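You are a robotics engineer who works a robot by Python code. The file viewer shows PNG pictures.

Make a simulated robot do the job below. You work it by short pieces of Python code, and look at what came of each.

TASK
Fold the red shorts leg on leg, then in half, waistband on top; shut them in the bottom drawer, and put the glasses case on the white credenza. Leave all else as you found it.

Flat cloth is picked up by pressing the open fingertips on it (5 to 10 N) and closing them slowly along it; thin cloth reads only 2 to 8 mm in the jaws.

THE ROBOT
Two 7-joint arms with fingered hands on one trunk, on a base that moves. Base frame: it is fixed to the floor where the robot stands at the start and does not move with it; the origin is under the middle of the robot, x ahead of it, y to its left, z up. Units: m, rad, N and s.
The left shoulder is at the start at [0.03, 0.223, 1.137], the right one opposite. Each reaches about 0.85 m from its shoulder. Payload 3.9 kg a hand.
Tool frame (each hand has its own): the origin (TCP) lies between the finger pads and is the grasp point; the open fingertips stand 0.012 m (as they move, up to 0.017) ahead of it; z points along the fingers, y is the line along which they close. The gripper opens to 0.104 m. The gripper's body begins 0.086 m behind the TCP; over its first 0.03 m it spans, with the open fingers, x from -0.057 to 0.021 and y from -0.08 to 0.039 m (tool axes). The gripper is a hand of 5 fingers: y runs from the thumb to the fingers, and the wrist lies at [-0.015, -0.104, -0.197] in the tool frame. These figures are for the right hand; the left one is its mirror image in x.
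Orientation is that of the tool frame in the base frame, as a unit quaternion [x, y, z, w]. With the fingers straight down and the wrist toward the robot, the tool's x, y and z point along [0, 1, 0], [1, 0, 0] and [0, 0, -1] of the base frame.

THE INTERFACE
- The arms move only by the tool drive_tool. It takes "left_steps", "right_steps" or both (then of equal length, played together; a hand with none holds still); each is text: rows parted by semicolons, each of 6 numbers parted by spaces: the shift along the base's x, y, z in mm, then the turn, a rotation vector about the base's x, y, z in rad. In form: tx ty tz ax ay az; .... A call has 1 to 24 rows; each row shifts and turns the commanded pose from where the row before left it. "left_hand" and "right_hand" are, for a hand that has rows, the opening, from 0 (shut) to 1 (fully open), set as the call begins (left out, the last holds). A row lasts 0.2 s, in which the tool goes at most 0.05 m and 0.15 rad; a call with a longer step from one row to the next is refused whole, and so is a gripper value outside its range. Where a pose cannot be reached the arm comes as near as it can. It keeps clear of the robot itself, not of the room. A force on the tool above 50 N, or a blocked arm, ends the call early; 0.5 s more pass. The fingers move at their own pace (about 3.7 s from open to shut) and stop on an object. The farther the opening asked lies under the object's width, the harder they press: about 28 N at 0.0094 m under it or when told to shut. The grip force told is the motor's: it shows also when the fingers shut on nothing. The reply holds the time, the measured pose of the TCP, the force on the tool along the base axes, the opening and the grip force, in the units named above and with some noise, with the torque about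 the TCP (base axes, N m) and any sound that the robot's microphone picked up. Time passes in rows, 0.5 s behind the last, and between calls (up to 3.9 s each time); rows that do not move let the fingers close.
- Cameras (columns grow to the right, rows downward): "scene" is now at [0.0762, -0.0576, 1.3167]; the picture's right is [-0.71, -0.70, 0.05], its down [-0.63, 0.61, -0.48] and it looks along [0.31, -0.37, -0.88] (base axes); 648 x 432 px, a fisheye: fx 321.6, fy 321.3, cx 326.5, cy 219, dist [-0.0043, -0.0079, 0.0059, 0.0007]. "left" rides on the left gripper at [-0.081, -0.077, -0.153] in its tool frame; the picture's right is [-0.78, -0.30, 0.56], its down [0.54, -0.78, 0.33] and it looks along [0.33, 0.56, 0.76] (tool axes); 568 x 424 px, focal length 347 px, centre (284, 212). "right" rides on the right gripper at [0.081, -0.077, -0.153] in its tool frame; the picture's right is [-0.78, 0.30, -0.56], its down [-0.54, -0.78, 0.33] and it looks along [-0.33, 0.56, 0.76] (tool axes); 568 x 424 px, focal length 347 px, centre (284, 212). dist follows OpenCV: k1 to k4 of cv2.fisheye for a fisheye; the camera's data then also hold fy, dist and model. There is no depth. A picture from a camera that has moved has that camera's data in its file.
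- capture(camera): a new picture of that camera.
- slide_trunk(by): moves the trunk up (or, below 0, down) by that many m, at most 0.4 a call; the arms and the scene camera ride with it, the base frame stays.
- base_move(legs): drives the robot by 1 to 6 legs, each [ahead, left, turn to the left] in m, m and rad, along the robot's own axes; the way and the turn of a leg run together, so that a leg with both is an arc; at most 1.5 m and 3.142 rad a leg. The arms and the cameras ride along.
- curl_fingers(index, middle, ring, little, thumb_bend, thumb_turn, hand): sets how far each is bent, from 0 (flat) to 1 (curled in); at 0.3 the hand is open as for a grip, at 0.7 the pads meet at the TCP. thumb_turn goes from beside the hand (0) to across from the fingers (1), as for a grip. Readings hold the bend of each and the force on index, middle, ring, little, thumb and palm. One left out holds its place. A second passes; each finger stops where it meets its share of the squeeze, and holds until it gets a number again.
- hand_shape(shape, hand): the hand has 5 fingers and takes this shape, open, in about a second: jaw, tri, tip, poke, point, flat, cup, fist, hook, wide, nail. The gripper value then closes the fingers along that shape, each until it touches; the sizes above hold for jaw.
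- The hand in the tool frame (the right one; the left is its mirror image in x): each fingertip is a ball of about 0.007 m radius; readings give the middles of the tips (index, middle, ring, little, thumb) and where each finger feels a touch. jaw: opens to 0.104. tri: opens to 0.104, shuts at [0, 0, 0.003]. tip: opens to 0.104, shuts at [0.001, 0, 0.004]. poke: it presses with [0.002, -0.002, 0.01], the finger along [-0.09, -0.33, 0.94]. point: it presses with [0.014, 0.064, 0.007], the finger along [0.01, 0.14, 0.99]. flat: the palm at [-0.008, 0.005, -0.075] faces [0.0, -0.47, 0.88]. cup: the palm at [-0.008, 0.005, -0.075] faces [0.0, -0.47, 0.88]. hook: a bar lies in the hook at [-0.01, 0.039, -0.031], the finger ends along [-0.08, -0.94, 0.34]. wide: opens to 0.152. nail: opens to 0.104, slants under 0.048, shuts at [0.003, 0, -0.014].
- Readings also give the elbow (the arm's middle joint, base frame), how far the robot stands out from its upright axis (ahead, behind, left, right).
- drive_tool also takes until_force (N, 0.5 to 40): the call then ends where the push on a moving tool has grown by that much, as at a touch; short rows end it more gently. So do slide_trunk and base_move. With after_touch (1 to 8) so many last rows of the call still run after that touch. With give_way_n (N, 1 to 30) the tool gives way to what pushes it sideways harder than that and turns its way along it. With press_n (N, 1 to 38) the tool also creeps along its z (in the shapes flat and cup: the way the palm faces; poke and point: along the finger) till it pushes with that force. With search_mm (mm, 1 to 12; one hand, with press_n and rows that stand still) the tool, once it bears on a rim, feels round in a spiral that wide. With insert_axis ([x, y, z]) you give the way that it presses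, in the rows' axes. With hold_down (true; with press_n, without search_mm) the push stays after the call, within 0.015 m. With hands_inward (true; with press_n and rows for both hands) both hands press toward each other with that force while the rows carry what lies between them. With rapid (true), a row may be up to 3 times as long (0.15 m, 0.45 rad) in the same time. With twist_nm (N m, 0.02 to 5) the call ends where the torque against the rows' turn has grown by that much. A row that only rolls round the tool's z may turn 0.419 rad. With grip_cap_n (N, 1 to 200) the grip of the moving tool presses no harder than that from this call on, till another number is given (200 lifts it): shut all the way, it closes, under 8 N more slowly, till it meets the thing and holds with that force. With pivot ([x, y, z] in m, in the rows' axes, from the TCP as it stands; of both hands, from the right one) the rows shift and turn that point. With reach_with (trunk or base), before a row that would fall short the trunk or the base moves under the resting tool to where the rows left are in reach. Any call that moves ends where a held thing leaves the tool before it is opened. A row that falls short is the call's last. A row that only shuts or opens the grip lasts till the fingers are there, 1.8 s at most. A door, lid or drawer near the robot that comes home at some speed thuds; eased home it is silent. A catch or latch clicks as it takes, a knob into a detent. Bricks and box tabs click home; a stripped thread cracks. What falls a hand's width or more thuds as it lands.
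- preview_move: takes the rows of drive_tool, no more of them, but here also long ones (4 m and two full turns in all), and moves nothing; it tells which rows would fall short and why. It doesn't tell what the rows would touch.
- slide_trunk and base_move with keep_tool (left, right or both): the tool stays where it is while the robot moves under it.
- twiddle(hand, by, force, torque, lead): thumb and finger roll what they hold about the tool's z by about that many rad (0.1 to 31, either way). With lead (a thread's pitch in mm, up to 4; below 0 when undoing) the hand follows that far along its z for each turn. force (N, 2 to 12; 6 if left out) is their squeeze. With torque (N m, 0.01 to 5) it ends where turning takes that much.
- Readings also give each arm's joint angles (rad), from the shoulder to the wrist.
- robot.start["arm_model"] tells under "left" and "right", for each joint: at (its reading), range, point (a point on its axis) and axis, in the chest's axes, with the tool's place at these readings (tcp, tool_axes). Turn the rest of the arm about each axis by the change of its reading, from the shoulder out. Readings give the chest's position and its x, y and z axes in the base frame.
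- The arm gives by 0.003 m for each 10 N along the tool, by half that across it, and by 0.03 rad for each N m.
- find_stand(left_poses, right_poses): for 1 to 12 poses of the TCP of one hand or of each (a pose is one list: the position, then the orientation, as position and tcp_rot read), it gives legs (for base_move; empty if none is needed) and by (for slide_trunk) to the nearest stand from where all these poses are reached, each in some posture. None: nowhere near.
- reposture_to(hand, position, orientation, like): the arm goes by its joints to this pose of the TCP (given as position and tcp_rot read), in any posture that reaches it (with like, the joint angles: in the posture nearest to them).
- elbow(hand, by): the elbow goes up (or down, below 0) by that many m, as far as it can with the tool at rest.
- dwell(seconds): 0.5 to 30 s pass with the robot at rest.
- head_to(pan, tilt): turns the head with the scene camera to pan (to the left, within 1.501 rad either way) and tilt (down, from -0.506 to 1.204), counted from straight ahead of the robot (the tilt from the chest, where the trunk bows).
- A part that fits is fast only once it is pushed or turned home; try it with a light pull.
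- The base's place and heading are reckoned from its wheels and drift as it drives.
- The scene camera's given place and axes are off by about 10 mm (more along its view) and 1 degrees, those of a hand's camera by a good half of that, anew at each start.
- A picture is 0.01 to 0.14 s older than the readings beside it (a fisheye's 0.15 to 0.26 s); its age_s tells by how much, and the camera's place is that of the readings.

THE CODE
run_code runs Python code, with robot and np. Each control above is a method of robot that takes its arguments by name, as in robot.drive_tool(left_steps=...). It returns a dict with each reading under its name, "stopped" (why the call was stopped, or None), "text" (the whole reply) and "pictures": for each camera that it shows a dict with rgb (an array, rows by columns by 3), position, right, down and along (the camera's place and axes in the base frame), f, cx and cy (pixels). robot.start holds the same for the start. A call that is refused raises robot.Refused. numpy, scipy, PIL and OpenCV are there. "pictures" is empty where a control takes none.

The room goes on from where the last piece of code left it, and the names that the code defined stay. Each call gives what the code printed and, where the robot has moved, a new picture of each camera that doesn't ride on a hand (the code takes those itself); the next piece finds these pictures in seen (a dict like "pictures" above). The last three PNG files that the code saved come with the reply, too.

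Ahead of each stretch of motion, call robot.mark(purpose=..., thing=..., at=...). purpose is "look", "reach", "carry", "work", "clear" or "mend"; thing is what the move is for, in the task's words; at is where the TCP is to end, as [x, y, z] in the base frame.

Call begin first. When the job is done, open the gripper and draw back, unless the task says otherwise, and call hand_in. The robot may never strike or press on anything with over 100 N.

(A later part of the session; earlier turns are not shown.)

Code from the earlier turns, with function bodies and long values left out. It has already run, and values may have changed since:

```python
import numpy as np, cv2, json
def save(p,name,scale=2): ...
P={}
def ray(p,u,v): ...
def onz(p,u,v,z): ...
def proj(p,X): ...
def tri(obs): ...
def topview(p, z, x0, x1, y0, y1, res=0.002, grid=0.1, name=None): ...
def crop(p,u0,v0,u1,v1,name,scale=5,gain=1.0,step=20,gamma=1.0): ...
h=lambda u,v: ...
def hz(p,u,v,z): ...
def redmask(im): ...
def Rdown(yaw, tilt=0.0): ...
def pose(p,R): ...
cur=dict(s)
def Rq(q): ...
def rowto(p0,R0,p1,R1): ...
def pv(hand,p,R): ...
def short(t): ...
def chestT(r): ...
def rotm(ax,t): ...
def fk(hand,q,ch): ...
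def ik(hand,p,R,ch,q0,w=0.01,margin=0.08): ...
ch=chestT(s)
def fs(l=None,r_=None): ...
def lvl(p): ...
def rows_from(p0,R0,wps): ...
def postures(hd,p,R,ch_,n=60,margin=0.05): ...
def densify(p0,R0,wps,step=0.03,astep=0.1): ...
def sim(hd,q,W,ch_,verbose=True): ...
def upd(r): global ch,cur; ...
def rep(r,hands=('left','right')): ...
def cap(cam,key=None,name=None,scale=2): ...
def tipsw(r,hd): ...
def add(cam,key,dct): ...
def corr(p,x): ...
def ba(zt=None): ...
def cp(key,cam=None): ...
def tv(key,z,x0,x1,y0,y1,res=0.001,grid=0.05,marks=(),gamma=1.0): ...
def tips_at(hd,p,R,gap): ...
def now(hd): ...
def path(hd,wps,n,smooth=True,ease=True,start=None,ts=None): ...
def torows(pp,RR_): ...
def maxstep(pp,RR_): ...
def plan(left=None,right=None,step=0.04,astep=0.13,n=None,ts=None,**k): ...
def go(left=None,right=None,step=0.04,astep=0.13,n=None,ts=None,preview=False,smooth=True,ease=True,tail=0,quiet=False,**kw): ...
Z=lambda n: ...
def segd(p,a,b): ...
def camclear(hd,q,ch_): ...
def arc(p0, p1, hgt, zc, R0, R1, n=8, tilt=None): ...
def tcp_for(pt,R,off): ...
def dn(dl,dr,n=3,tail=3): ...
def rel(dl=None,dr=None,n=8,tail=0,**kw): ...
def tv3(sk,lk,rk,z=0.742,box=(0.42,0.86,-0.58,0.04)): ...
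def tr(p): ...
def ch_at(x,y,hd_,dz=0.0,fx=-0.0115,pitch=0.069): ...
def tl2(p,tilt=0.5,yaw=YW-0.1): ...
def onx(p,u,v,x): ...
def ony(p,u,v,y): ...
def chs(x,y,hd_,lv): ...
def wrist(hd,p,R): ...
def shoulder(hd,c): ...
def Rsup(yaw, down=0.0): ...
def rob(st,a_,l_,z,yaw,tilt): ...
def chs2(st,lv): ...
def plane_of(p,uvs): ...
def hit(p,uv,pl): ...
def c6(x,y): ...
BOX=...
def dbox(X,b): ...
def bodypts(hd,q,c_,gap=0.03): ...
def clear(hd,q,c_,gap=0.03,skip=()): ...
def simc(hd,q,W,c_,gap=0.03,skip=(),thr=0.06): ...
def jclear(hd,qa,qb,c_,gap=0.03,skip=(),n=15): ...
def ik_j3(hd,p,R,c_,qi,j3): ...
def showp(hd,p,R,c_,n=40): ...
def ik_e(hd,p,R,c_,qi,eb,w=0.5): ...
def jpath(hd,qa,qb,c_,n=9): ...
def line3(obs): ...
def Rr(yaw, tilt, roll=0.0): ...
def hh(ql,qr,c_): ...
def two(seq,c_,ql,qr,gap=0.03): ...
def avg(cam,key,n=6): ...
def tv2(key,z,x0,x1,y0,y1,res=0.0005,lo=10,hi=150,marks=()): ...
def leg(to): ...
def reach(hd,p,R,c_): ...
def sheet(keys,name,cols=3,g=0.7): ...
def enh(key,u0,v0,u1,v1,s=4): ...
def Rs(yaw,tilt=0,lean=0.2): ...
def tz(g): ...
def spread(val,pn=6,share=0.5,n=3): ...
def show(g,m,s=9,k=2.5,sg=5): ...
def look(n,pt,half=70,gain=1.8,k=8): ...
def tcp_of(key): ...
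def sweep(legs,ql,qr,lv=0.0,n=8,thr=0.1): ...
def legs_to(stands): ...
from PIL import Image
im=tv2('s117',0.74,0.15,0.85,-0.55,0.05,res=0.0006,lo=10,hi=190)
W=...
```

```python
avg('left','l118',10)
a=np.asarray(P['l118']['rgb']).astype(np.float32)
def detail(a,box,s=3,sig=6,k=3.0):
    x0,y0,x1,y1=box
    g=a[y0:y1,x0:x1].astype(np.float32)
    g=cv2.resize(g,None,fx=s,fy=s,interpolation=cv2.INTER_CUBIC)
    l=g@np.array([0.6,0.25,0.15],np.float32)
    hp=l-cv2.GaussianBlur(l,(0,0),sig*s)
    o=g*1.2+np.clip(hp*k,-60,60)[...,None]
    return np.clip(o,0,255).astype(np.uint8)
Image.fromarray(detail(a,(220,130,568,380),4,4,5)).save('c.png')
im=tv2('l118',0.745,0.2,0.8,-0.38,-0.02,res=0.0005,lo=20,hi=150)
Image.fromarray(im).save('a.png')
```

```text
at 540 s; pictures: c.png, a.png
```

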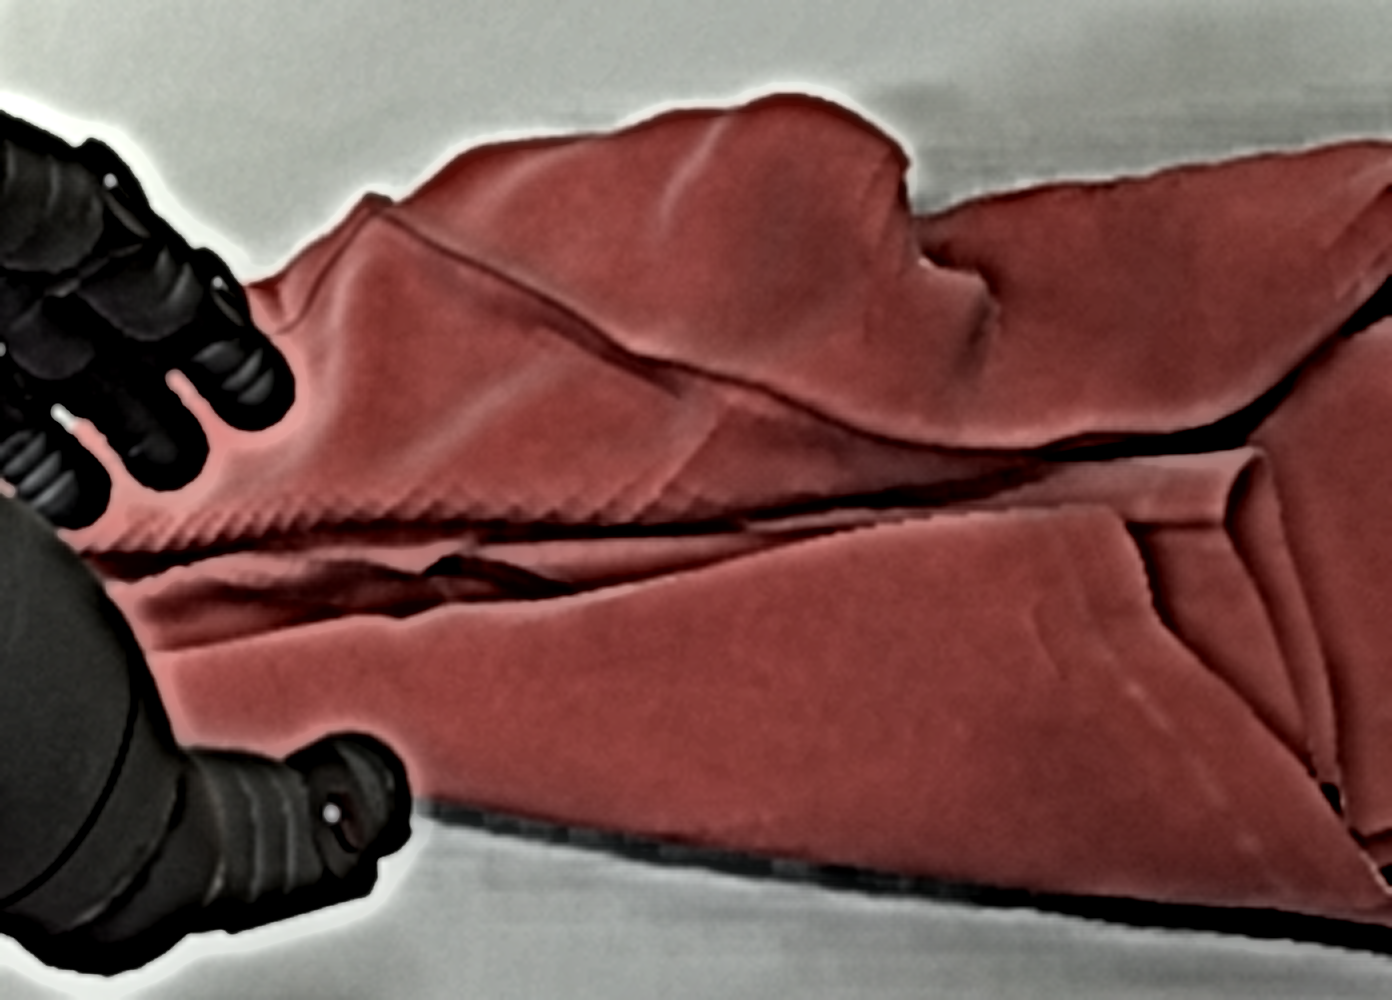

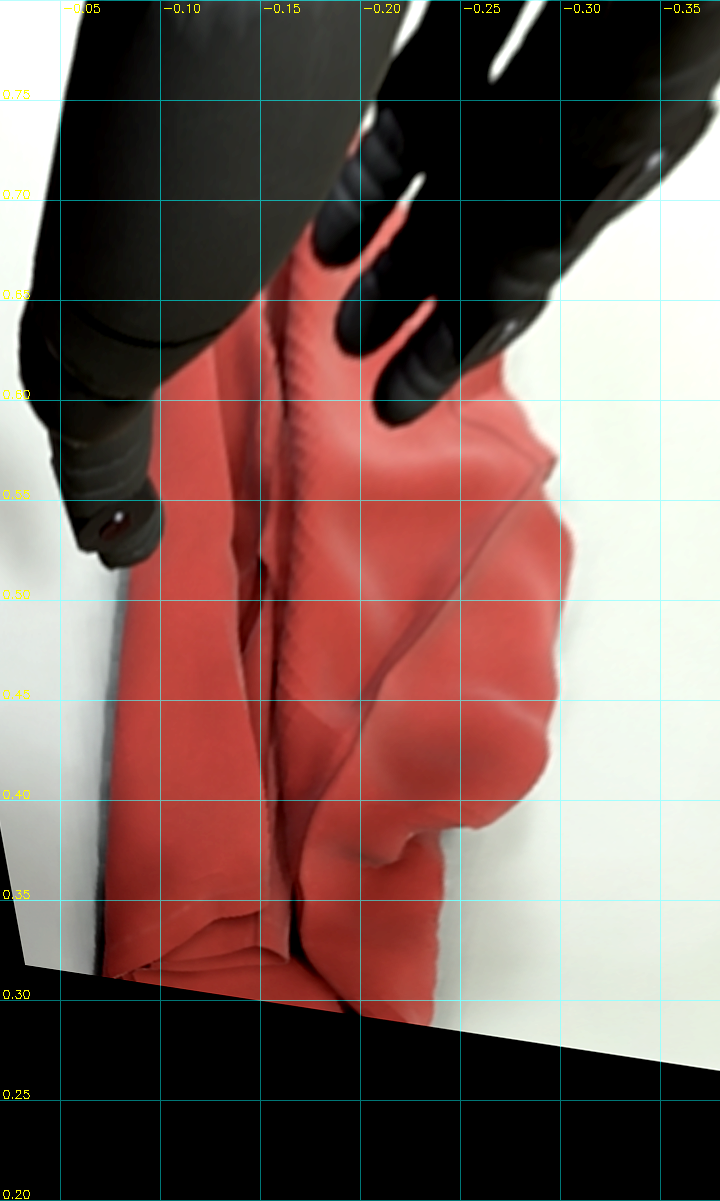

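```python
ql=np.array(cur['left_joint angles']); qr=np.array(cur['right_joint angles'])
ST=(-0.06,0.255,-2.42)
LG=legs_to([(-0.03,0.26,-2.0),ST]); print(LG)
c0=sweep(LG,ql,qr,0.0,n=4,thr=0.08)
p0,R0,pts=fk('left',ql,c0); print(p0,pts[3])
W=[(np.array([0.0,-0.24,0.75]),Rdown(-2.3,0.1)),(np.array([0.03,-0.16,0.55]),Rdown(-2.6,0.05)),(np.array([0.05,-0.14,0.48]),Rdown(-2.7,0.05))]
q1=simc('left',ql,W,c0,thr=0.1)
for lv in(-0.1,-0.2,-0.22):
    c1=chs2(ST,lv); print(lv,fk('left',q1,c1)[0].round(3))
```

```text
[[0.005610035700241493, -0.012119579003646356, -0.496], [0.022071418579214002, -0.02125019427143567, -0.41999999999999993]]
[-0.02  0.26 -1.63] L [ 0.37 -0.12  0.93] {} R [-0.33  0.17  0.61] {'cred': (0.062, 'hand')}
[-0.02  0.26 -1.75] L [ 0.32 -0.17  0.93] {} R [-0.34  0.2   0.61] {'cred': (0.049, 'hand')}
[-0.03  0.26 -1.88] L [ 0.26 -0.21  0.93] {} R [-0.35  0.24  0.61] {'cred': (0.041, 'hand')}
[-0.03  0.26 -2.  ] L [ 0.2  -0.24  0.93] {} R [-0.35  0.28  0.61] {'cred': (0.037, 'hand')}
[-0.04  0.26 -2.11] L [ 0.14 -0.26  0.93] {} R [-0.36  0.31  0.61] {'cred': (0.033, 'hand')}
[-0.04  0.26 -2.21] L [ 0.07 -0.28  0.93] {} R [-0.36  0.35  0.61] {'cred': (0.032, 'hand')}
[-0.05  0.26 -2.32] L [ 0.01 -0.29  0.93] {} R [-0.35  0.38  0.61] {'cred': (0.036, 'hand')}
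[-0.06  0.25 -2.42] L [-0.06 -0.29  0.93] {} R [-0.35  0.41  0.61] {'cred': (0.043, 'hand')}
[-0.0571 -0.2948  0.9326] [ 0.2722 -0.154   1.2683]
    [ 0.   -0.24  0.75] [ 0.17  1.74 -1.14  2.27 -0.35 -0.68  2.02] err 0.0 elb [ 0.28 -0.18  1.17] {}
    [ 0.03 -0.16  0.55] [ 0.01  1.23 -1.28  1.73 -1.02 -0.54  2.21] err 0.0 elb [ 0.27 -0.16  1.01] {'table': (0.057, 'fore')}
    [ 0.05 -0.14  0.48] [ 0.    1.05 -1.33  1.42 -1.42 -0.5   2.51] err 0.0 elb [ 0.25 -0.13  0.96] {'table': (0.014, 'fore'), 'tleg': (0.088, 'fore')}
-0.1 [ 0.061 -0.13   0.384]
-0.2 [0.229 0.018 0.283]
-0.22 [0.302 0.082 0.282]
at 540 s; pictures: none, as the robot has not moved
```

```python
pA=np.array([0.045,-0.19,0.50]); RA_=Rdown(-2.5,0.05)
ps=postures('left',pA,RA_,c0,n=50)
for z,q,e,m in ps[::3]:
    print(q.round(2),e.round(2),round(m,2),{k:v for k,v in clear('left',q,c0).items() if v[0]<0.1})
```

```text
[-0.   -0.24  1.23  1.47 -2.4   1.14  1.53] [0.04 0.12 0.81] 0.16 {'table': (0.055, 'fore')}
[-0.3  -0.04  0.76  1.47  0.98 -0.85 -1.32] [0.15 0.14 0.83] 0.36 {'table': (0.05, 'fore')}
[ 0.53 -0.22  1.99  1.47  0.29 -1.42 -2.12] [-0.07  0.02  0.84] 0.18 {'table': (0.055, 'fore')}
[-0.53  0.4   0.19  1.47  1.18 -0.36 -0.87] [0.27 0.07 0.88] 0.62 {'table': (0.012, 'fore'), 'tleg': (0.078, 'fore')}
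[-0.53  0.71 -0.18  1.47 -2.67  0.08 -2.95] [ 0.3  -0.01  0.92] 0.05 {'table': (0.012, 'fore'), 'tleg': (0.079, 'fore')}
[-0.53  0.72 -0.19  1.47 -2.76  0.08 -2.85] [ 0.3  -0.01  0.92] 0.1 {'table': (0.012, 'fore'), 'tleg': (0.079, 'fore')}
[-0.53  0.72 -0.2   1.47 -2.81  0.08 -2.79] [ 0.3  -0.01  0.92] 0.05 {'table': (0.012, 'fore'), 'tleg': (0.079, 'fore')}
[-0.51  0.78 -0.29  1.47 -0.49 -0.08  1.25] [ 0.3  -0.03  0.93] 0.64 {'table': (0.013, 'fore'), 'tleg': (0.083, 'fore')}
[ 2.77  2.18  2.52  1.47  1.99  0.25 -1.  ] [ 0.29 -0.08  0.95] 0.05 {'table': (0.019, 'fore'), 'tleg': (0.095, 'fore')}
[-0.28  1.02 -0.8   1.47 -1.18 -0.33  2.25] [ 0.28 -0.1   0.96] 0.75 {'table': (0.022, 'fore')}
[-0.2   1.06 -0.93  1.47 -1.17 -0.39  2.32] [ 0.28 -0.12  0.96] 0.69 {'table': (0.025, 'fore')}
[ 0.43  1.11 -1.84  1.47  2.06  0.68 -0.55] [ 0.22 -0.18  0.98] 0.72 {'table': (0.042, 'fore')}
[ 0.73  1.03 -2.3   1.47 -0.99 -0.83  2.72] [ 0.17 -0.2   0.99] 0.26 {'table': (0.049, 'fore')}
at 540 s; pictures: none, as the robot has not moved
```

```python
ST=(-0.06,0.255,-2.6)
LG=legs_to([(-0.03,0.26,-2.0),ST])
c0=sweep(LG,ql,qr,0.0,n=2,thr=0.05)
p0,R0,pts=fk('left',ql,c0); print(p0,pts[3],pts[1])
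W=[(np.array([-0.06,-0.22,0.72]),Rdown(-2.15,0.05)),(np.array([0.03,-0.13,0.52]),Rdown(-2.1,0.0)),(np.array([0.045,-0.11,0.44]),Rdown(-2.1,0.0))]
q1=simc('left',ql,W,c0,thr=0.1)
q=q1
for lv in(-0.05,-0.1,-0.135,-0.17):
    c1=chs2(ST,lv); q,e,ea,pts=ik('left',np.array([0.045,-0.11,0.44+lv]),Rdown(-2.1,0.0),c1,q); print(lv,q.round(2),round(e,3),pts[3].round(2),{k:v for k,v in clear('left',q,c1,0.0).items() if v[0]<0.08})
W2=[(np.array([-0.05,-0.105,0.27]),Rdown(-2.35,0.1)),(np.array([-0.2,-0.095,0.27]),Rdown(-2.8,0.3)),(np.array([-0.33,-0.09,0.27]),Rdown(-3.05,0.42)),(np.array([-0.378,-0.09,0.27]),Rdown(-3.1,0.45))]
q2=simc('left',q,W2,c1,gap=0.0,skip=('dfront','dinner','dnear','dfar'),thr=0.08)
```

```text
[-0.02  0.26 -1.75] L [ 0.32 -0.17  0.93] {} R [-0.34  0.2   0.61] {'cred': (0.049, 'hand')}
[-0.03  0.26 -2.  ] L [ 0.2  -0.24  0.93] {} R [-0.35  0.28  0.61] {'cred': (0.037, 'hand')}
[-0.04  0.26 -2.3 ] L [ 0.02 -0.29  0.93] {} R [-0.35  0.37  0.61] {'cred': (0.042, 'hand')}
[-0.06  0.25 -2.6 ] L [-0.16 -0.29  0.93] {} R [-0.31  0.46  0.61] {}
[-0.1557 -0.2865  0.9326] [ 0.1934 -0.2069  1.2683] [0.0322 0.047  1.1371]
    [-0.06 -0.22  0.72] [ 0.08  1.61 -1.15  2.32 -0.23 -1.02  2.12] err 0.001 elb [ 0.19 -0.24  1.13] {}
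    [ 0.03 -0.13  0.52] [-0.14  1.09 -1.32  1.75 -0.68 -1.04  2.42] err 0.0 elb [ 0.2  -0.18  0.97] {'table': (0.084, 'fore')}
    [ 0.045 -0.11   0.44 ] [-0.13  0.86 -1.34  1.38 -0.8  -0.95  2.55] err 0.0 elb [ 0.19 -0.13  0.91] {'table': (0.053, 'fore')}
-0.05 [-0.12  0.84 -1.34  1.36 -0.82 -0.94  2.57] 0.0 [ 0.19 -0.13  0.86] {'table': (0.039, 'fore')}
-0.1 [-0.11  0.83 -1.34  1.34 -0.83 -0.94  2.58] 0.0 [ 0.18 -0.13  0.81] {'table': (0.027, 'fore'), 'dfront': (0.053, 'hand')}
-0.135 [-0.03  0.83 -1.3   1.34 -0.89 -0.95  2.6 ] 0.0 [ 0.17 -0.13  0.78] {'table': (0.021, 'upper'), 'dfront': (0.041, 'hand')}
-0.17 [ 0.05  0.82 -1.26  1.34 -0.96 -0.97  2.64] 0.0 [ 0.17 -0.14  0.74] {'table': (0.016, 'upper'), 'dfront': (0.03, 'hand'), 'dnear': (0.067, 'hand')}
    [-0.05  -0.105  0.27 ] [ 0.18  0.77 -1.29  1.34 -1.05 -0.94  2.44] err 0.0 elb [ 0.14 -0.14  0.72] {'table': (0.021, 'upper')}
    [-0.2   -0.095  0.27 ] [ 0.44  0.65 -1.41  1.18 -1.4  -0.77  2.44] err 0.0 elb [ 0.07 -0.14  0.69] {'table': (0.053, 'upper')}
    [-0.33 -0.09  0.27] [ 0.7   0.46 -1.56  0.89 -1.68 -0.66  2.71] err 0.0 elb [-0.03 -0.14  0.68] {'cab': (0.041, 'hand'), 'h2': (0.054, 'hand')}
    [-0.378 -0.09   0.27 ] [ 0.79  0.35 -1.63  0.71 -1.77 -0.65  2.87] err 0.0 elb [-0.07 -0.12  0.68] {'cab': (-0.006, 'hand'), 'h2': (0.046, 'hand'), 'dback': (0.064, 'hand')}
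at 540 s; pictures: none, as the robot has not moved
```

```python
ST=(-0.082,0.255,-2.62)
LG=legs_to([(-0.025,0.26,-2.05),ST])
c0=sweep(LG,ql,qr,0.0,n=4,thr=0.05)
W=[(np.array([-0.08,-0.21,0.72]),Rdown(-2.1,0.05)),(np.array([0.01,-0.125,0.52]),Rdown(-1.95,0.0)),(np.array([0.04,-0.105,0.425]),Rdown(-1.95,0.0))]
q1=simc('left',ql,W,c0,thr=0.1)
q=q1
for lv in(-0.05,-0.1,-0.155):
    c1=chs2(ST,lv); q,e,ea,pts=ik('left',np.array([0.04,-0.105,0.425+lv]),Rdown(-1.95,0.0),c1,q); print(lv,q.round(2),round(e,3),pts[3].round(2),{k:v for k,v in clear('left',q,c1,0.0).items() if v[0]<0.08})
W2=[(np.array([-0.05,-0.10,0.27]),Rdown(-2.15,0.1)),(np.array([-0.2,-0.09,0.275]),Rdown(-2.6,0.3)),(np.array([-0.33,-0.085,0.278]),Rdown(-2.9,0.42)),(np.array([-0.378,-0.085,0.278]),Rdown(-2.95,0.45))]
q2=simc('left',q,W2,c1,gap=0.0,skip=('dfront','dinner','dnear','dfar'),thr=0.08)
```

```text
[-0.02  0.26 -1.64] L [ 0.37 -0.13  0.93] {} R [-0.33  0.17  0.61] {}
[-0.02  0.26 -1.78] L [ 0.31 -0.18  0.93] {} R [-0.34  0.21  0.61] {}
[-0.02  0.26 -1.91] L [ 0.25 -0.22  0.93] {} R [-0.35  0.26  0.61] {'cred': (0.045, 'hand')}
[-0.03  0.26 -2.05] L [ 0.18 -0.25  0.93] {} R [-0.35  0.3   0.61] {'cred': (0.043, 'hand')}
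[-0.04  0.26 -2.19] L [ 0.09 -0.28  0.93] {} R [-0.35  0.34  0.61] {'cred': (0.037, 'hand')}
[-0.05  0.25 -2.33] L [-0.   -0.29  0.93] {} R [-0.35  0.38  0.61] {'cred': (0.038, 'hand')}
[-0.07  0.25 -2.48] L [-0.1  -0.3   0.93] {} R [-0.34  0.42  0.61] {'cred': (0.045, 'hand')}
[-0.08  0.25 -2.62] L [-0.19 -0.28  0.93] {} R [-0.33  0.46  0.61] {}
    [-0.08 -0.21  0.72] [ 0.31  1.6  -1.41  2.36 -0.24 -1.1   2.17] err 0.006 elb [ 0.16 -0.24  1.13] {}
    [ 0.01  -0.125  0.52 ] [ 0.04  1.07 -1.57  1.77 -0.55 -1.2   2.58] err 0.0 elb [ 0.15 -0.19  0.96] {}
    [ 0.04  -0.105  0.425] [-0.01  0.8  -1.59  1.3  -0.66 -1.07  2.77] err 0.0 elb [ 0.13 -0.14  0.9 ] {'table': (0.084, 'fore')}
-0.05 [ 0.    0.79 -1.59  1.28 -0.67 -1.07  2.78] 0.0 [ 0.13 -0.14  0.85] {'table': (0.076, 'fore'), 'dfront': (0.077, 'hand')}
-0.1 [ 0.01  0.78 -1.58  1.25 -0.68 -1.06  2.79] 0.0 [ 0.13 -0.13  0.8 ] {'table': (0.068, 'fore'), 'dfront': (0.042, 'hand')}
-0.155 [ 0.14  0.78 -1.52  1.25 -0.77 -1.09  2.83] 0.0 [ 0.12 -0.14  0.74] {'table': (0.065, 'upper'), 'dfront': (0.028, 'hand'), 'dnear': (0.062, 'hand')}
    [-0.05 -0.1   0.27] [ 0.25  0.71 -1.54  1.26 -0.83 -1.13  2.63] err 0.0 elb [ 0.08 -0.14  0.72] {'table': (0.072, 'upper')}
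    [-0.2   -0.09   0.275] [ 0.46  0.59 -1.65  1.13 -1.1  -1.03  2.5 ] err 0.0 elb [ 0.02 -0.14  0.7 ] {}
    [-0.33  -0.085  0.278] [ 0.67  0.43 -1.75  0.88 -1.33 -0.85  2.63] err 0.0 elb [-0.06 -0.13  0.69] {'cab': (0.041, 'hand'), 'h2': (0.056, 'hand')}
    [-0.378 -0.085  0.278] [ 0.73  0.33 -1.78  0.72 -1.4  -0.79  2.74] err 0.0 elb [-0.09 -0.11  0.69] {'cab': (-0.006, 'hand'), 'h2': (0.046, 'hand'), 'dback': (0.067, 'hand')}
at 540 s; pictures: none, as the robot has not moved
```

```python
robot.mark(purpose='reach',thing='bottom drawer',at=[0.04,-0.105,0.26])
r=upd(robot.base_move(legs=LG)); rep(r)
ql=np.array(cur['left_joint angles'])
W=[(np.array([-0.09,-0.24,0.72]),Rdown(-2.12,0.05)),(np.array([0.01,-0.135,0.52]),Rdown(-1.97,0.0)),(np.array([0.04,-0.105,0.425]),Rdown(-1.95,0.0))]
q1=simc('left',ql,W,ch,thr=0.1)
go(W,preview=True)
r=upd(robot.head_to(pan=0.75,tilt=1.1))
```

```text
t 543.7 stopped None {'stops so far': '2, the hardest at 69 N'}
left p [-0.1888, -0.2815, 0.9304] q [0.942, -0.32, -0.033, 0.095] F [0.2, -0.2, 0.0] gap 0.044 grip 0.0 ff [0.1, 0.1, 0.0, 0.0, 0.0, 0.1]
     j [0.251, 2.018, -0.585, 2.466, 0.513, -0.888, 1.789] elbow [0.158, -0.212, 1.268]
right p [-0.3252, 0.4653, 0.6085] q [0.863, -0.502, -0.027, 0.047] F [0.2, -0.9, -0.4] gap 0.0307 grip 0.0 ff [0.0, 0.0, 0.0, 0.0, 0.0, 0.0]
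     j [-1.066, 0.307, 0.131, 2.066, 0.176, -0.195, 0.155] elbow [-0.024, 0.658, 0.986]
base [-0.0782, 0.2535, -2.631] chest [-0.0661, 0.2609, 1.1375] trunk [-0.253, 0.139] out [0.41, 0.4, 0.6, 0.38]
    [-0.09 -0.24  0.72] [ 0.05  1.63 -1.08  2.29 -0.16 -1.    2.14] err 0.0 elb [ 0.16 -0.25  1.14] {}
    [ 0.01  -0.135  0.52 ] [-0.18  1.07 -1.26  1.77 -0.59 -1.11  2.46] err 0.0 elb [ 0.18 -0.18  0.96] {}
    [ 0.04  -0.105  0.425] [-0.18  0.79 -1.29  1.32 -0.75 -1.    2.64] err 0.0 elb [ 0.17 -0.12  0.9 ] {'table': (0.068, 'fore')}
19 rows: ['every row is in reach']
at 545 s; pictures: scene
```

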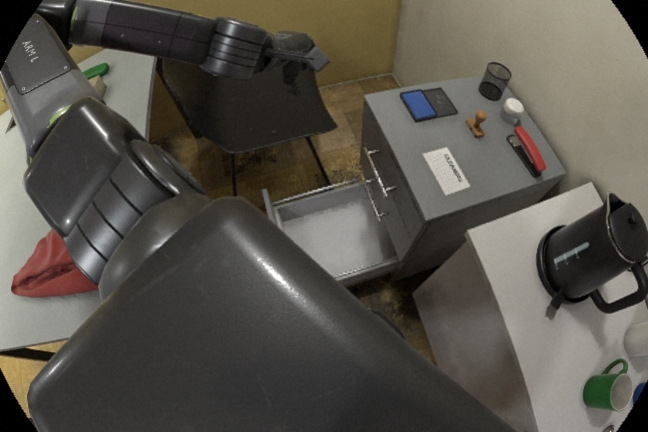

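```python
r=go(W,left_hand=0.0)
q=np.array(cur['left_joint angles']); ST=tuple(cur['robot x, y, heading'])
for lv in(-0.05,-0.1,-0.165):
    c1=chs2(ST,lv); q,e,ea,pts=ik('left',np.array([0.04,-0.105,0.425+lv]),Rdown(-1.95,0.0),c1,q); print(lv,q.round(2),round(e,3),pts[3].round(2),{k:v for k,v in clear('left',q,c1,0.0).items() if v[0]<0.08})
```

```text
t 549.0 stopped None {"left joints allow a turn about the tool's z of": [2.793, -4.538], 'stops so far': '2, the hardest at 69 N'}
left p [0.0392, -0.1039, 0.4244] q [0.982, -0.189, -0.001, 0.002] F [0.1, -0.2, 0.2] gap 0.0 grip 2.4 ff [0.0, 0.0, 0.1, 0.0, 0.0, 0.0]
     j [-0.162, 0.796, -1.328, 1.316, -0.744, -1.005, 2.66] elbow [0.158, -0.121, 0.897]
base [-0.0783, 0.2535, -2.631] chest [-0.0662, 0.2616, 1.1371] trunk [-0.253, 0.139] out [0.26, 0.4, 0.52, 0.38]
-0.05 [-0.15  0.77 -1.33  1.28 -0.75 -1.    2.67] 0.0 [ 0.16 -0.12  0.85] {'table': (0.058, 'fore'), 'dfront': (0.077, 'hand')}
-0.1 [-0.14  0.76 -1.32  1.26 -0.77 -0.99  2.69] 0.0 [ 0.15 -0.12  0.8 ] {'table': (0.047, 'fore'), 'dfront': (0.042, 'hand')}
-0.165 [ 0.02  0.75 -1.25  1.25 -0.88 -1.01  2.75] 0.0 [ 0.14 -0.12  0.74] {'table': (0.043, 'upper'), 'dfront': (0.027, 'hand'), 'dinner': (0.077, 'hand'), 'dnear': (0.059, 'hand')}
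at 549 s; pictures: scene
```

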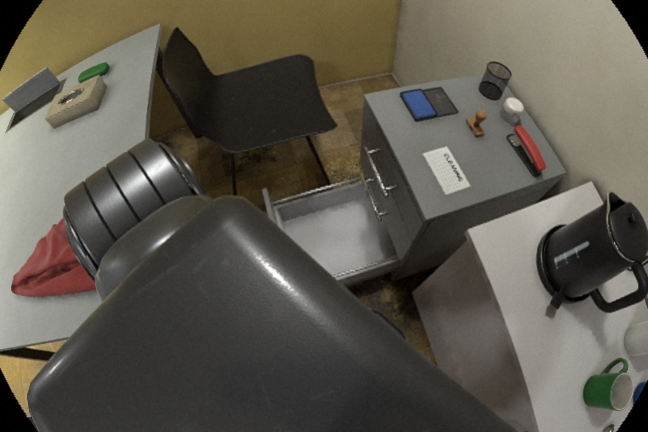

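```python
r=upd(robot.slide_trunk(by=-0.165)); rep(r,['left'])
W2=[(np.array([-0.05,-0.10,0.26]),Rdown(-2.15,0.1)),(np.array([-0.2,-0.09,0.262]),Rdown(-2.6,0.3)),(np.array([-0.345,-0.085,0.262]),Rdown(-2.9,0.45))]
W3=[(np.array([-0.385,-0.085,0.262]),Rdown(-2.93,0.47))]
q2=simc('left',np.array(cur['left_joint angles']),W2+W3,ch,gap=0.0,skip=('dfront','dinner','dnear','dfar'),thr=0.08)
go(W2+W3,preview=True)
cap('left','l119','c.png')
```

```text
t 552.4 stopped None {'the left forearm leant on something, up to 13 N': '', 'stops so far': '2, the hardest at 69 N'}
left p [0.0382, -0.105, 0.2609] q [0.982, -0.19, -0.001, 0.001] F [0.2, -0.1, 0.1] gap 0.0 grip 3.1 ff [0.1, 0.1, 0.0, 0.0, 0.0, 0.0]
     j [-0.482, 0.593, -0.525, 1.389, -1.176, -0.733, 2.473] elbow [0.193, -0.049, 0.742]
base [-0.0784, 0.2534, -2.633] chest [-0.1316, 0.2253, 0.9584] trunk [-0.088, 0.304] out [0.27, 0.45, 0.48, 0.38]
    [-0.05 -0.1   0.26] [-0.35  0.54 -0.59  1.4  -1.26 -0.76  2.3 ] err 0.0 elb [ 0.17 -0.05  0.71] {'table': (-0.008, 'upper'), 'tleg': (0.057, 'upper')}
    [-0.2   -0.09   0.262] [-0.07  0.51 -0.76  1.29 -1.59 -0.66  2.29] err 0.0 elb [ 0.11 -0.07  0.67] {'table': (0.019, 'upper'), 'tleg': (0.079, 'upper')}
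    [-0.345 -0.085  0.262] [ 0.29  0.43 -0.99  1.04 -1.87 -0.57  2.53] err 0.0 elb [ 0.   -0.1   0.64] {'cab': (0.027, 'hand'), 'h2': (0.062, 'hand')}
    [-0.385 -0.085  0.262] [ 0.39  0.38 -1.03  0.94 -1.91 -0.55  2.59] err 0.0 elb [-0.03 -0.1   0.64] {'cab': (-0.01, 'hand'), 'h2': (0.058, 'hand'), 'dback': (0.055, 'hand')}
14 rows: ['every row is in reach']
at 552 s; pictures: scene, c.png
```

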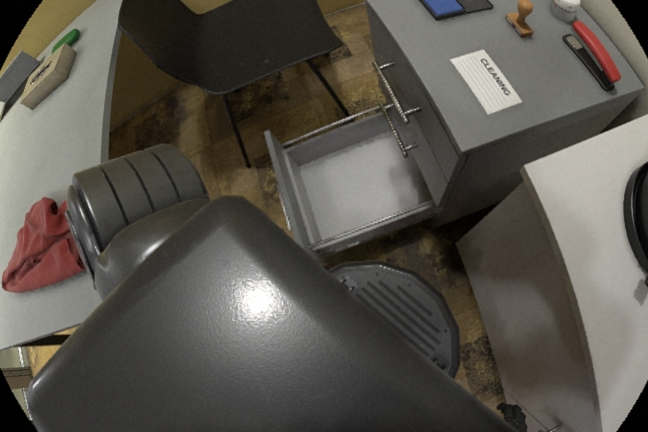

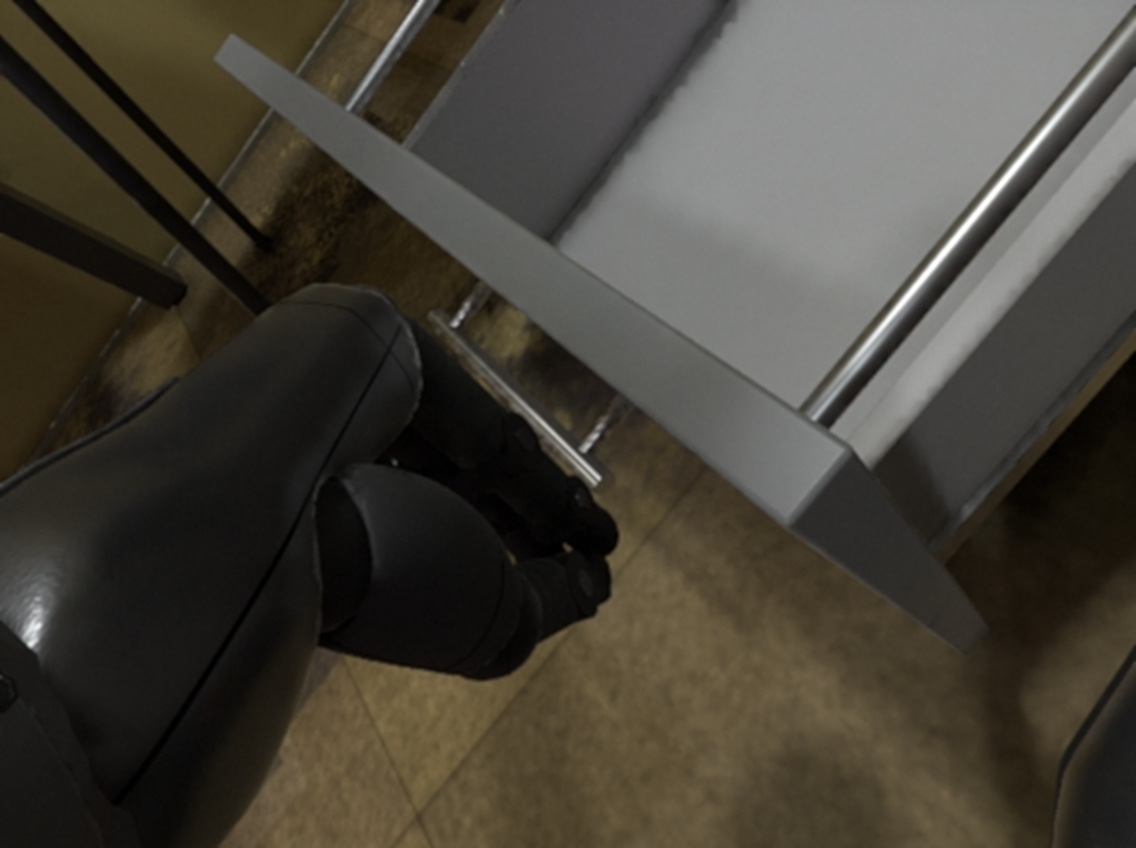

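```python
print({k:v for k,v in clear('left',np.array(cur['left_joint angles']),ch,0.0).items() if v[0]<0.05})
W2=[(np.array([-0.01,-0.11,0.255]),Rdown(-1.9,-0.02)),(np.array([-0.09,-0.11,0.255]),Rdown(-1.95,0.0)),(np.array([-0.22,-0.095,0.26]),Rdown(-2.5,0.25)),(np.array([-0.345,-0.085,0.262]),Rdown(-2.9,0.45))]
q2=simc('left',np.array(cur['left_joint angles']),W2+W3,ch,gap=0.0,skip=('dfront','dinner','dnear','dfar'),thr=0.08)
```

```text
{'table': (-0.014, 'upper'), 'dfront': (0.027, 'hand')}
    [-0.01  -0.11   0.255] [-0.39  0.56 -0.52  1.44 -0.97 -0.76  2.27] err 0.0 elb [ 0.18 -0.05  0.72] {'table': (-0.007, 'upper'), 'tleg': (0.057, 'upper')}
    [-0.09  -0.11   0.255] [-0.25  0.51 -0.57  1.47 -0.86 -0.82  2.05] err 0.0 elb [ 0.15 -0.05  0.69] {'table': (0.012, 'upper'), 'tleg': (0.072, 'upper')}
    [-0.22  -0.095  0.26 ] [-0.03  0.48 -0.77  1.32 -1.34 -0.68  2.11] err 0.0 elb [ 0.09 -0.07  0.66] {'table': (0.041, 'upper')}
    [-0.345 -0.085  0.262] [ 0.32  0.45 -1.06  1.04 -1.8  -0.6   2.52] err 0.0 elb [-0.   -0.1   0.64] {'cab': (0.027, 'hand'), 'h2': (0.062, 'hand')}
    [-0.385 -0.085  0.262] [ 0.41  0.39 -1.1   0.94 -1.84 -0.58  2.57] err 0.0 elb [-0.03 -0.1   0.64] {'cab': (-0.01, 'hand'), 'h2': (0.058, 'hand'), 'dback': (0.055, 'hand')}
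at 552 s; pictures: none, as the robot has not moved
```

```python
robot.mark(purpose='work',thing='bottom drawer',at=[-0.375,-0.085,0.262])
r=go(W2,step=0.03)
print([k for k in r if 'leant' in k or 'sound' in k])
if not r['stopped']:
    r=go(W3,step=0.008,until_force=7)
print(r['text'][:300])
cap('left','l120','c.png')
```

```text
t 556.6 stopped None {'left_touch': [None, [0.0093, 0.0392, -0.028], None, None, None], "left joints allow a turn about the tool's z of": [2.094, -1.92], 'the left forearm leant on something, up to 12 N': '', 'stops so far': '2, the hardest at 69 N'}
left p [-0.3446, -0.0847, 0.2619] q [0.769, -0.599, -0.137, 0.177] F [2.7, -0.6, 0.0] gap 0.0 grip 3.0 ff [0.0, 2.6, 0.0, 0.0, 0.0, 0.1]
     j [0.307, 0.443, -1.03, 1.038, -1.829, -0.586, 2.524] elbow [0.001, -0.1, 0.643]
base [-0.0783, 0.2535, -2.631] chest [-0.1315, 0.2255, 0.9586] trunk [-0.088, 0.304] out [0.43, 0.45, 0.43, 0.38]
['the left forearm leant on something, up to 12 N']
t 558.5 stopped stopped in row 6 (left hand): the force on the tool changed by as much as was asked; the commanded pose now lies on the row's line, as far along as the tool got {'left_touch': [None, [0.0101, 0.0394, -0.026], None, None, None], "left joints allow a turn about the tool's z of": [2.094, -1.92], 'heard': 'click', 'stops so far': '2, the hardest at 69 N', 'stopped in row 6 (left hand)': "the force on the tool changed by as much as was asked; the commanded pose now lies on the row's line, as far along as the tool got"}
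left p [-0.3659, -0.0847, 0.2612] q [0.762, -0.606, -0.143, 0.18] F [2.2, 0.1, 0.2] gap 0.0 grip 3.0 ff [0.0, 2.2, 0.1, 0.0, 0.0, 0.0]
     j [0.361, 0.414, -1.061, 0.983, -1.855, -0.581, 2.564] elbow [-0.018, -0.099, 0.64]
base [-0.0783, 0.2535, -2.631] chest [-0.1316, 0.2255, 0.9586] trunk [-0.088, 0.303] out [0.45, 0.45, 0.42, 0.38]
time: 558.5
left_position: [-0.3659, -0.0847, 0.2612]
left_tcp_rot: [0.762, -0.606, -0.143, 0.18]
left_force: [2.2, 0.1, 0.2]
left_wrist_torque: [-0.02, 0.09, 0.06]
left_finger_gap: 0.0
left_gripper_force: 3.0
left_shape: wide
left_bend: [0.7, 0.71, 0.71, 0.71, 0.69, 1.0]
left_finger forces: [0.0, 2
at 558 s; pictures: scene, c.png
```

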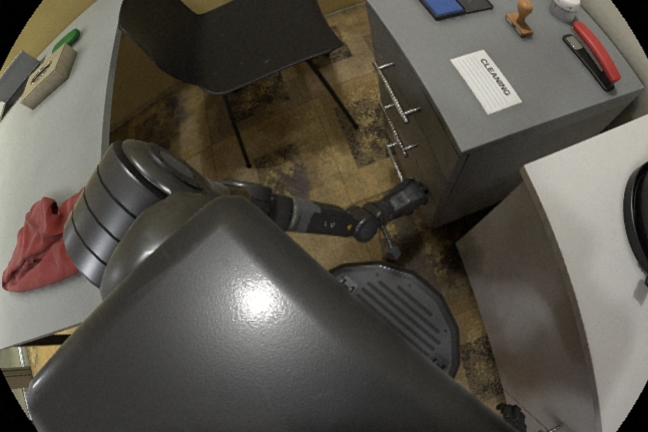

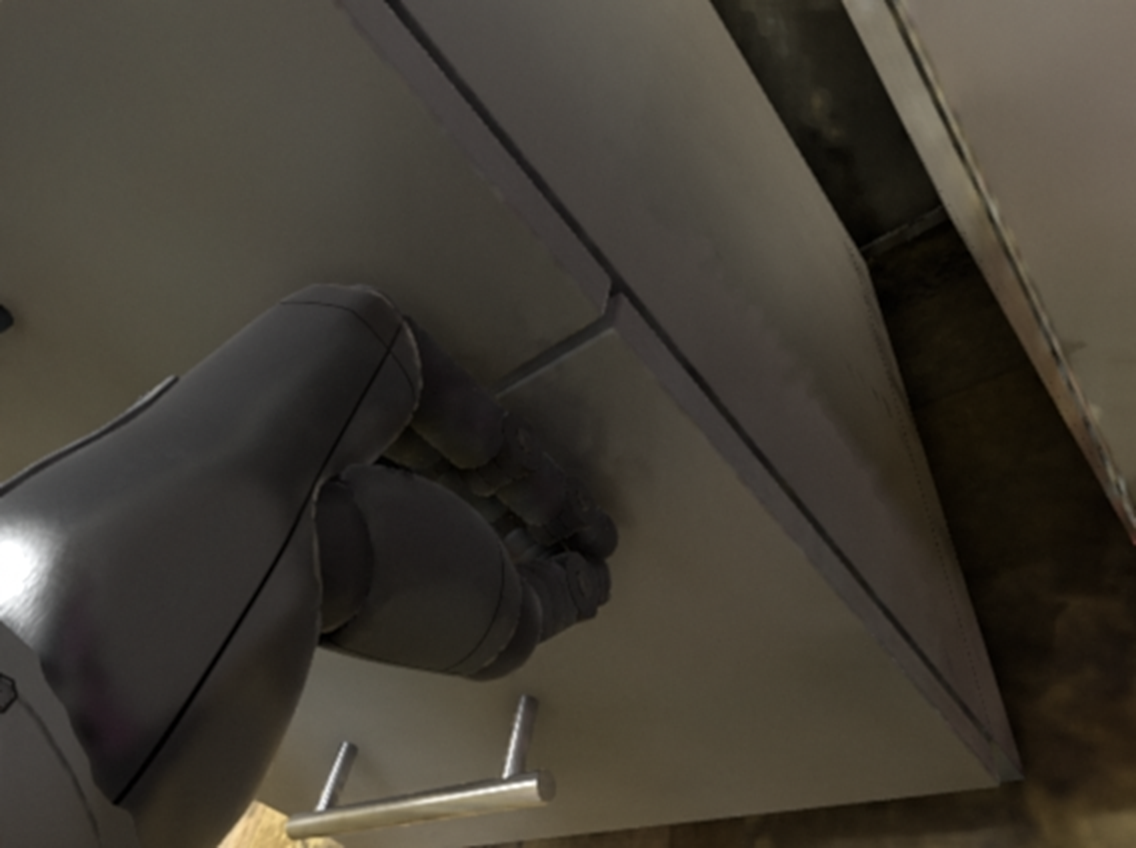

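```python
print({k:v for k,v in robot.start.items() if k in('stands out','trunk travel left (down, up)','head pan, tilt','left_position','right_position','left_joint angles','right_joint angles','left_elbow','right_elbow','chest position')})
print(list(P.keys())[:60])
W=[(np.array([-0.30,-0.10,0.275]),Rdown(-2.85,0.42)),(np.array([-0.24,-0.17,0.36]),Rdown(-2.65,0.35))]
q=simc('left',np.array(cur['left_joint angles']),W,ch,gap=0.0,skip=('dfront','dinner','dnear','dfar','dback'),thr=0.1)
```

```text
{'left_position': [0.5494, 0.0333, 0.8988], 'left_joint angles': [0.976, 0.18, -0.805, 1.679, 0.314, -1.728, 0.824], 'left_elbow': [0.294, 0.267, 0.948], 'right_position': [0.2185, -0.672, 0.8967], 'right_joint angles': [0.065, 2.222, -1.307, 1.587, 0.73, 0.682, 1.138], 'right_elbow': [0.036, -0.495, 1.32], 'trunk travel left (down, up)': [-0.254, 0.137], 'stands out': [0.62, 0.39, 0.34, 0.74], 'chest position': [-0.0096, -0.0027, 1.1389], 'head pan, tilt': [-0.796, 1.021]}
['scene0', 'left0', 'right0', 'a', 'b', 'c', 'd', 'e', 'r1', 's1', 'l2', 'r2', 'l3', 'r3', 'l4', 'r4', 'l5', 'r5', 's5', 'l6', 'r6', 's6', 'l7', 'r7', 's7', 'l8', 'r8', 's8', 'l9', 'r9', 'l10', 'r10', 'l11', 'r11', 's11', 'l12', 'r12', 's12', 'l13', 'r13', 's13', 'l14', 'r14', 's14', 'r15', 's15', 'l15', 'r16', 's16', 's17', 'r17', 's18', 's19', 'r19', 'l19', 'l20', 's20', 'l21', 'l22', 's22']
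    [-0.3   -0.1    0.275] [ 0.2   0.54 -0.97  1.19 -1.74 -0.59  2.43] err 0.0 elb [ 0.04 -0.11  0.66] {'cab': (0.029, 'hand'), 'h2': (0.057, 'hand')}
    [-0.24 -0.17  0.36] [-0.04  0.83 -0.76  1.67 -1.2  -0.63  2.04] err 0.0 elb [ 0.12 -0.16  0.72] {'table': (0.06, 'upper'), 'cab': (0.083, 'hand'), 'h2': (0.068, 'hand')}
at 558 s; pictures: none, as the robot has not moved
```

```python
robot.mark(purpose='clear',thing='bottom drawer',at=[-0.2,-0.26,0.92])
r=go([(np.array([-0.285,-0.105,0.285]),Rdown(-2.8,0.4))])
r=upd(robot.slide_trunk(by=0.165)); rep(r,['left'])
W=[(np.array([-0.26,-0.16,0.6]),Rdown(-2.7,0.4)),(np.array([-0.27,-0.21,0.78]),Rdown(-2.7,0.35)),(np.array([-0.29,-0.23,0.93]),Rdown(-2.7,0.35))]
q=simc('left',np.array(cur['left_joint angles']),W,ch,gap=0.0,skip=('dfront','dinner','dnear','dfar','dback'),thr=0.1)
go(W,preview=True)
```

```text
t 560.4 stopped None {"left joints allow a turn about the tool's z of": [2.094, -2.269], 'stops so far': '2, the hardest at 69 N'}
left p [-0.2845, -0.1053, 0.2842] q [0.796, -0.572, -0.115, 0.162] F [-0.1, 0.3, 0.0] gap 0.0 grip 2.9 ff [0.1, 0.1, 0.1, 0.1, 0.0, 0.0]
     j [0.136, 0.579, -0.913, 1.279, -1.663, -0.574, 2.353] elbow [0.061, -0.113, 0.666]
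base [-0.0783, 0.2535, -2.631] chest [-0.1313, 0.2254, 0.9586] trunk [-0.088, 0.303] out [0.39, 0.45, 0.47, 0.38]
t 563.0 stopped None {'stops so far': '2, the hardest at 69 N'}
left p [-0.2848, -0.1051, 0.4493] q [0.796, -0.571, -0.116, 0.163] F [0.1, 0.2, -0.1] gap 0.0 grip 2.7 ff [0.0, 0.0, 0.1, 0.0, 0.1, 0.0]
     j [0.131, 0.503, -1.075, 1.018, -1.655, -0.559, 2.506] elbow [0.051, -0.091, 0.841]
base [-0.0783, 0.2535, -2.631] chest [-0.0673, 0.2615, 1.1378] trunk [-0.253, 0.138] out [0.39, 0.39, 0.44, 0.38]
    [-0.26 -0.16  0.6 ] [-0.    0.92 -0.93  1.76 -0.92 -0.66  1.87] err 0.0 elb [ 0.13 -0.17  0.92] {'cab': (0.091, 'hand'), 'h1': (0.062, 'hand'), 'h2': (0.093, 'hand')}
    [-0.27 -0.21  0.78] [ 0.22  1.38 -0.88  2.24 -0.23 -0.75  1.57] err 0.0 elb [ 0.14 -0.24  1.06] {'h1': (0.082, 'hand')}
    [-0.29 -0.23  0.93] [ 0.49  1.58 -0.66  2.4   0.47 -0.81  1.23] err 0.0 elb [ 0.15 -0.25  1.13] {}
17 rows: ['every row is in reach']
at 563 s; pictures: scene
```

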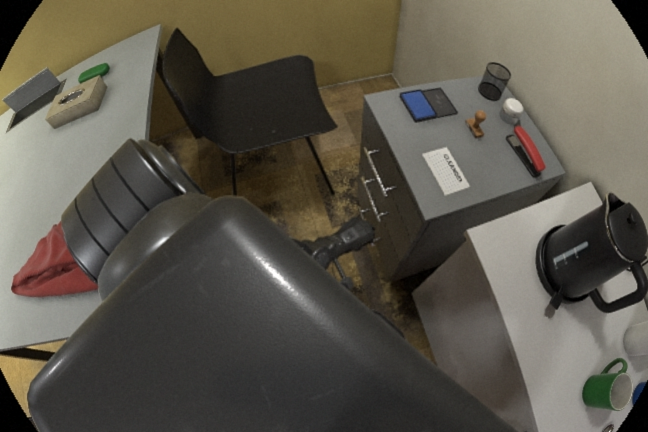

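```python
r=go(W,step=0.045)
ql=np.array(cur['left_joint angles']); qr=np.array(cur['right_joint angles'])
S1=(0.0,0.13,-1.3)
LG=legs_to([(-0.02,0.25,-2.05),S1]); print(LG)
BOXopen=dict(BOX)
for k in('dfront','dinner','dnear','dfar','dback'): BOX.pop(k)
BOX['cab']=((-0.95,-0.463,0.0),(-0.388,-0.041,0.657)); BOX['h3']=((-0.39,-0.338,0.16),(-0.345,-0.167,0.18))
c0=sweep(LG,ql,qr,0.0,n=4,thr=0.08)
def rf(st,a,l,z): 
    return np.array([st[0]+a*np.cos(st[2])-l*np.sin(st[2]),st[1]+a*np.sin(st[2])+l*np.cos(st[2]),z])
WR=[(rf(S1,0.25,-0.27,0.72),Rdown(-1.3,0.3)),(rf(S1,0.40,-0.25,0.93),Rdown(-1.2,0.35))]
simc('right',qr,WR,c0,thr=0.1)
```

```text
t 566.5 stopped None {"left joints allow a turn about the tool's z of": [0.524, -1.047], 'stops so far': '2, the hardest at 69 N'}
left p [-0.289, -0.2298, 0.9308] q [0.833, -0.525, -0.093, 0.147] F [0.1, 0.0, 0.0] gap 0.0 grip 2.9 ff [0.0, 0.1, 0.0, 0.1, 0.0, 0.0]
     j [0.389, 1.602, -0.565, 2.403, 0.468, -0.806, 1.244] elbow [0.152, -0.247, 1.14]
base [-0.0783, 0.2535, -2.631] chest [-0.0669, 0.2607, 1.1376] trunk [-0.253, 0.138] out [0.45, 0.39, 0.62, 0.38]
[[-0.03859948810432256, 0.04493124378692465, 0.581], [0.12006303890176823, 0.03314472313524467, 0.7499999999999998]]
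[-0.06  0.25 -2.49] L [-0.2  -0.26  0.93] {} R [-0.34  0.42  0.61] {'cred': (0.051, 'hand')}
[-0.05  0.25 -2.34] L [-0.11 -0.28  0.93] {} R [-0.35  0.38  0.61] {'cred': (0.043, 'hand')}
[-0.03  0.25 -2.2 ] L [-0.02 -0.28  0.93] {} R [-0.35  0.33  0.61] {'cred': (0.042, 'hand')}
[-0.02  0.25 -2.05] L [ 0.07 -0.27  0.93] {} R [-0.34  0.29  0.61] {'cred': (0.049, 'hand')}
[-0.02  0.22 -1.86] L [ 0.16 -0.28  0.93] {} R [-0.35  0.2   0.61] {'cred': (0.046, 'hand')}
[-0.02  0.19 -1.68] L [ 0.25 -0.27  0.93] {} R [-0.33  0.11  0.61] {'cred': (0.058, 'hand')}
[-0.01  0.16 -1.49] L [ 0.34 -0.24  0.93] {} R [-0.31  0.02  0.61] {'cab': (0.042, 'hand')}
[ 0.    0.13 -1.3 ] L [ 0.42 -0.19  0.93] {} R [-0.26 -0.06  0.61] {'cab': (0.076, 'hand')}
    [-0.193 -0.183  0.72 ] [-0.83  0.24  0.14  2.37  0.15 -0.54  0.14] err 0.0 elb [-0.35  0.25  0.92] {'cab': (0.092, 'hand')}
    [-0.134 -0.322  0.93 ] [ 0.16  1.03 -0.14  2.48  0.56 -1.24  0.76] err 0.029 elb [-0.47 -0.07  0.97] {'kettle': (0.04, 'upper')}
at 567 s; pictures: scene
```

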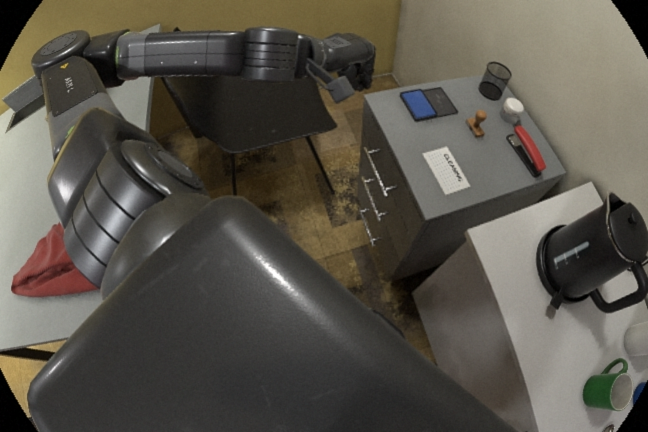

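```python
S1=(0.0,0.07,-0.95)
LG=legs_to([(-0.015,0.245,-2.05),(0.01,0.15,-1.45),S1]); print(LG)
c0=sweep(LG,ql,qr,0.0,n=3,thr=0.08)
WR=[(rf(S1,0.27,-0.26,0.68),Rdown(-0.95,0.3)),(rf(S1,0.42,-0.23,0.82),Rdown(-0.85,0.35)),(rf(S1,0.48,-0.2,0.93),Rdown(-0.8,0.3))]
q=simc('right',qr,WR,c0,thr=0.1)
```

```text
[[-0.03848693952133221, 0.052101871222545615, 0.581], [0.09037200660576634, 0.04216262342373043, 0.5999999999999999], [0.07168392691285767, -0.0387109924728355, 0.5]]
[-0.06  0.25 -2.44] L [-0.17 -0.27  0.93] {} R [-0.34  0.4   0.61] {'cred': (0.049, 'hand')}
[-0.04  0.24 -2.24] L [-0.05 -0.29  0.93] {} R [-0.34  0.34  0.61] {'cred': (0.045, 'hand')}
[-0.01  0.24 -2.05] L [ 0.08 -0.28  0.93] {} R [-0.34  0.28  0.61] {'cred': (0.054, 'hand')}
[-0.01  0.21 -1.85] L [ 0.18 -0.28  0.93] {} R [-0.33  0.19  0.61] {'cred': (0.057, 'hand')}
[-0.    0.18 -1.65] L [ 0.28 -0.27  0.93] {} R [-0.32  0.09  0.61] {'cred': (0.077, 'hand')}
[ 0.01  0.15 -1.45] L [ 0.38 -0.23  0.93] {} R [-0.28  0.    0.61] {'cab': (0.065, 'hand')}
[ 0.    0.12 -1.28] L [ 0.43 -0.19  0.93] {} R [-0.26 -0.07  0.61] {}
[-0.    0.1  -1.12] L [ 0.47 -0.14  0.93] {} R [-0.22 -0.14  0.61] {}
[ 0.    0.07 -0.95] L [ 0.51 -0.09  0.93] {} R [-0.18 -0.2   0.61] {}
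    [-0.054 -0.301  0.68 ] [-0.72  0.2   0.08  2.22  0.11 -0.49  0.11] err 0.0 elb [-0.34  0.05  0.9 ] {'kettle': (0.099, 'upper')}
    [ 0.057 -0.405  0.82 ] [-0.1   0.31  0.    2.33  0.22 -1.13  0.14] err 0.0 elb [-0.26 -0.11  0.83] {}
    [ 0.117 -0.437  0.93 ] [ 0.42  0.29 -0.1   2.27  0.3  -1.61  0.18] err 0.0 elb [-0.17 -0.24  0.85] {}
at 567 s; pictures: none, as the robot has not moved
```

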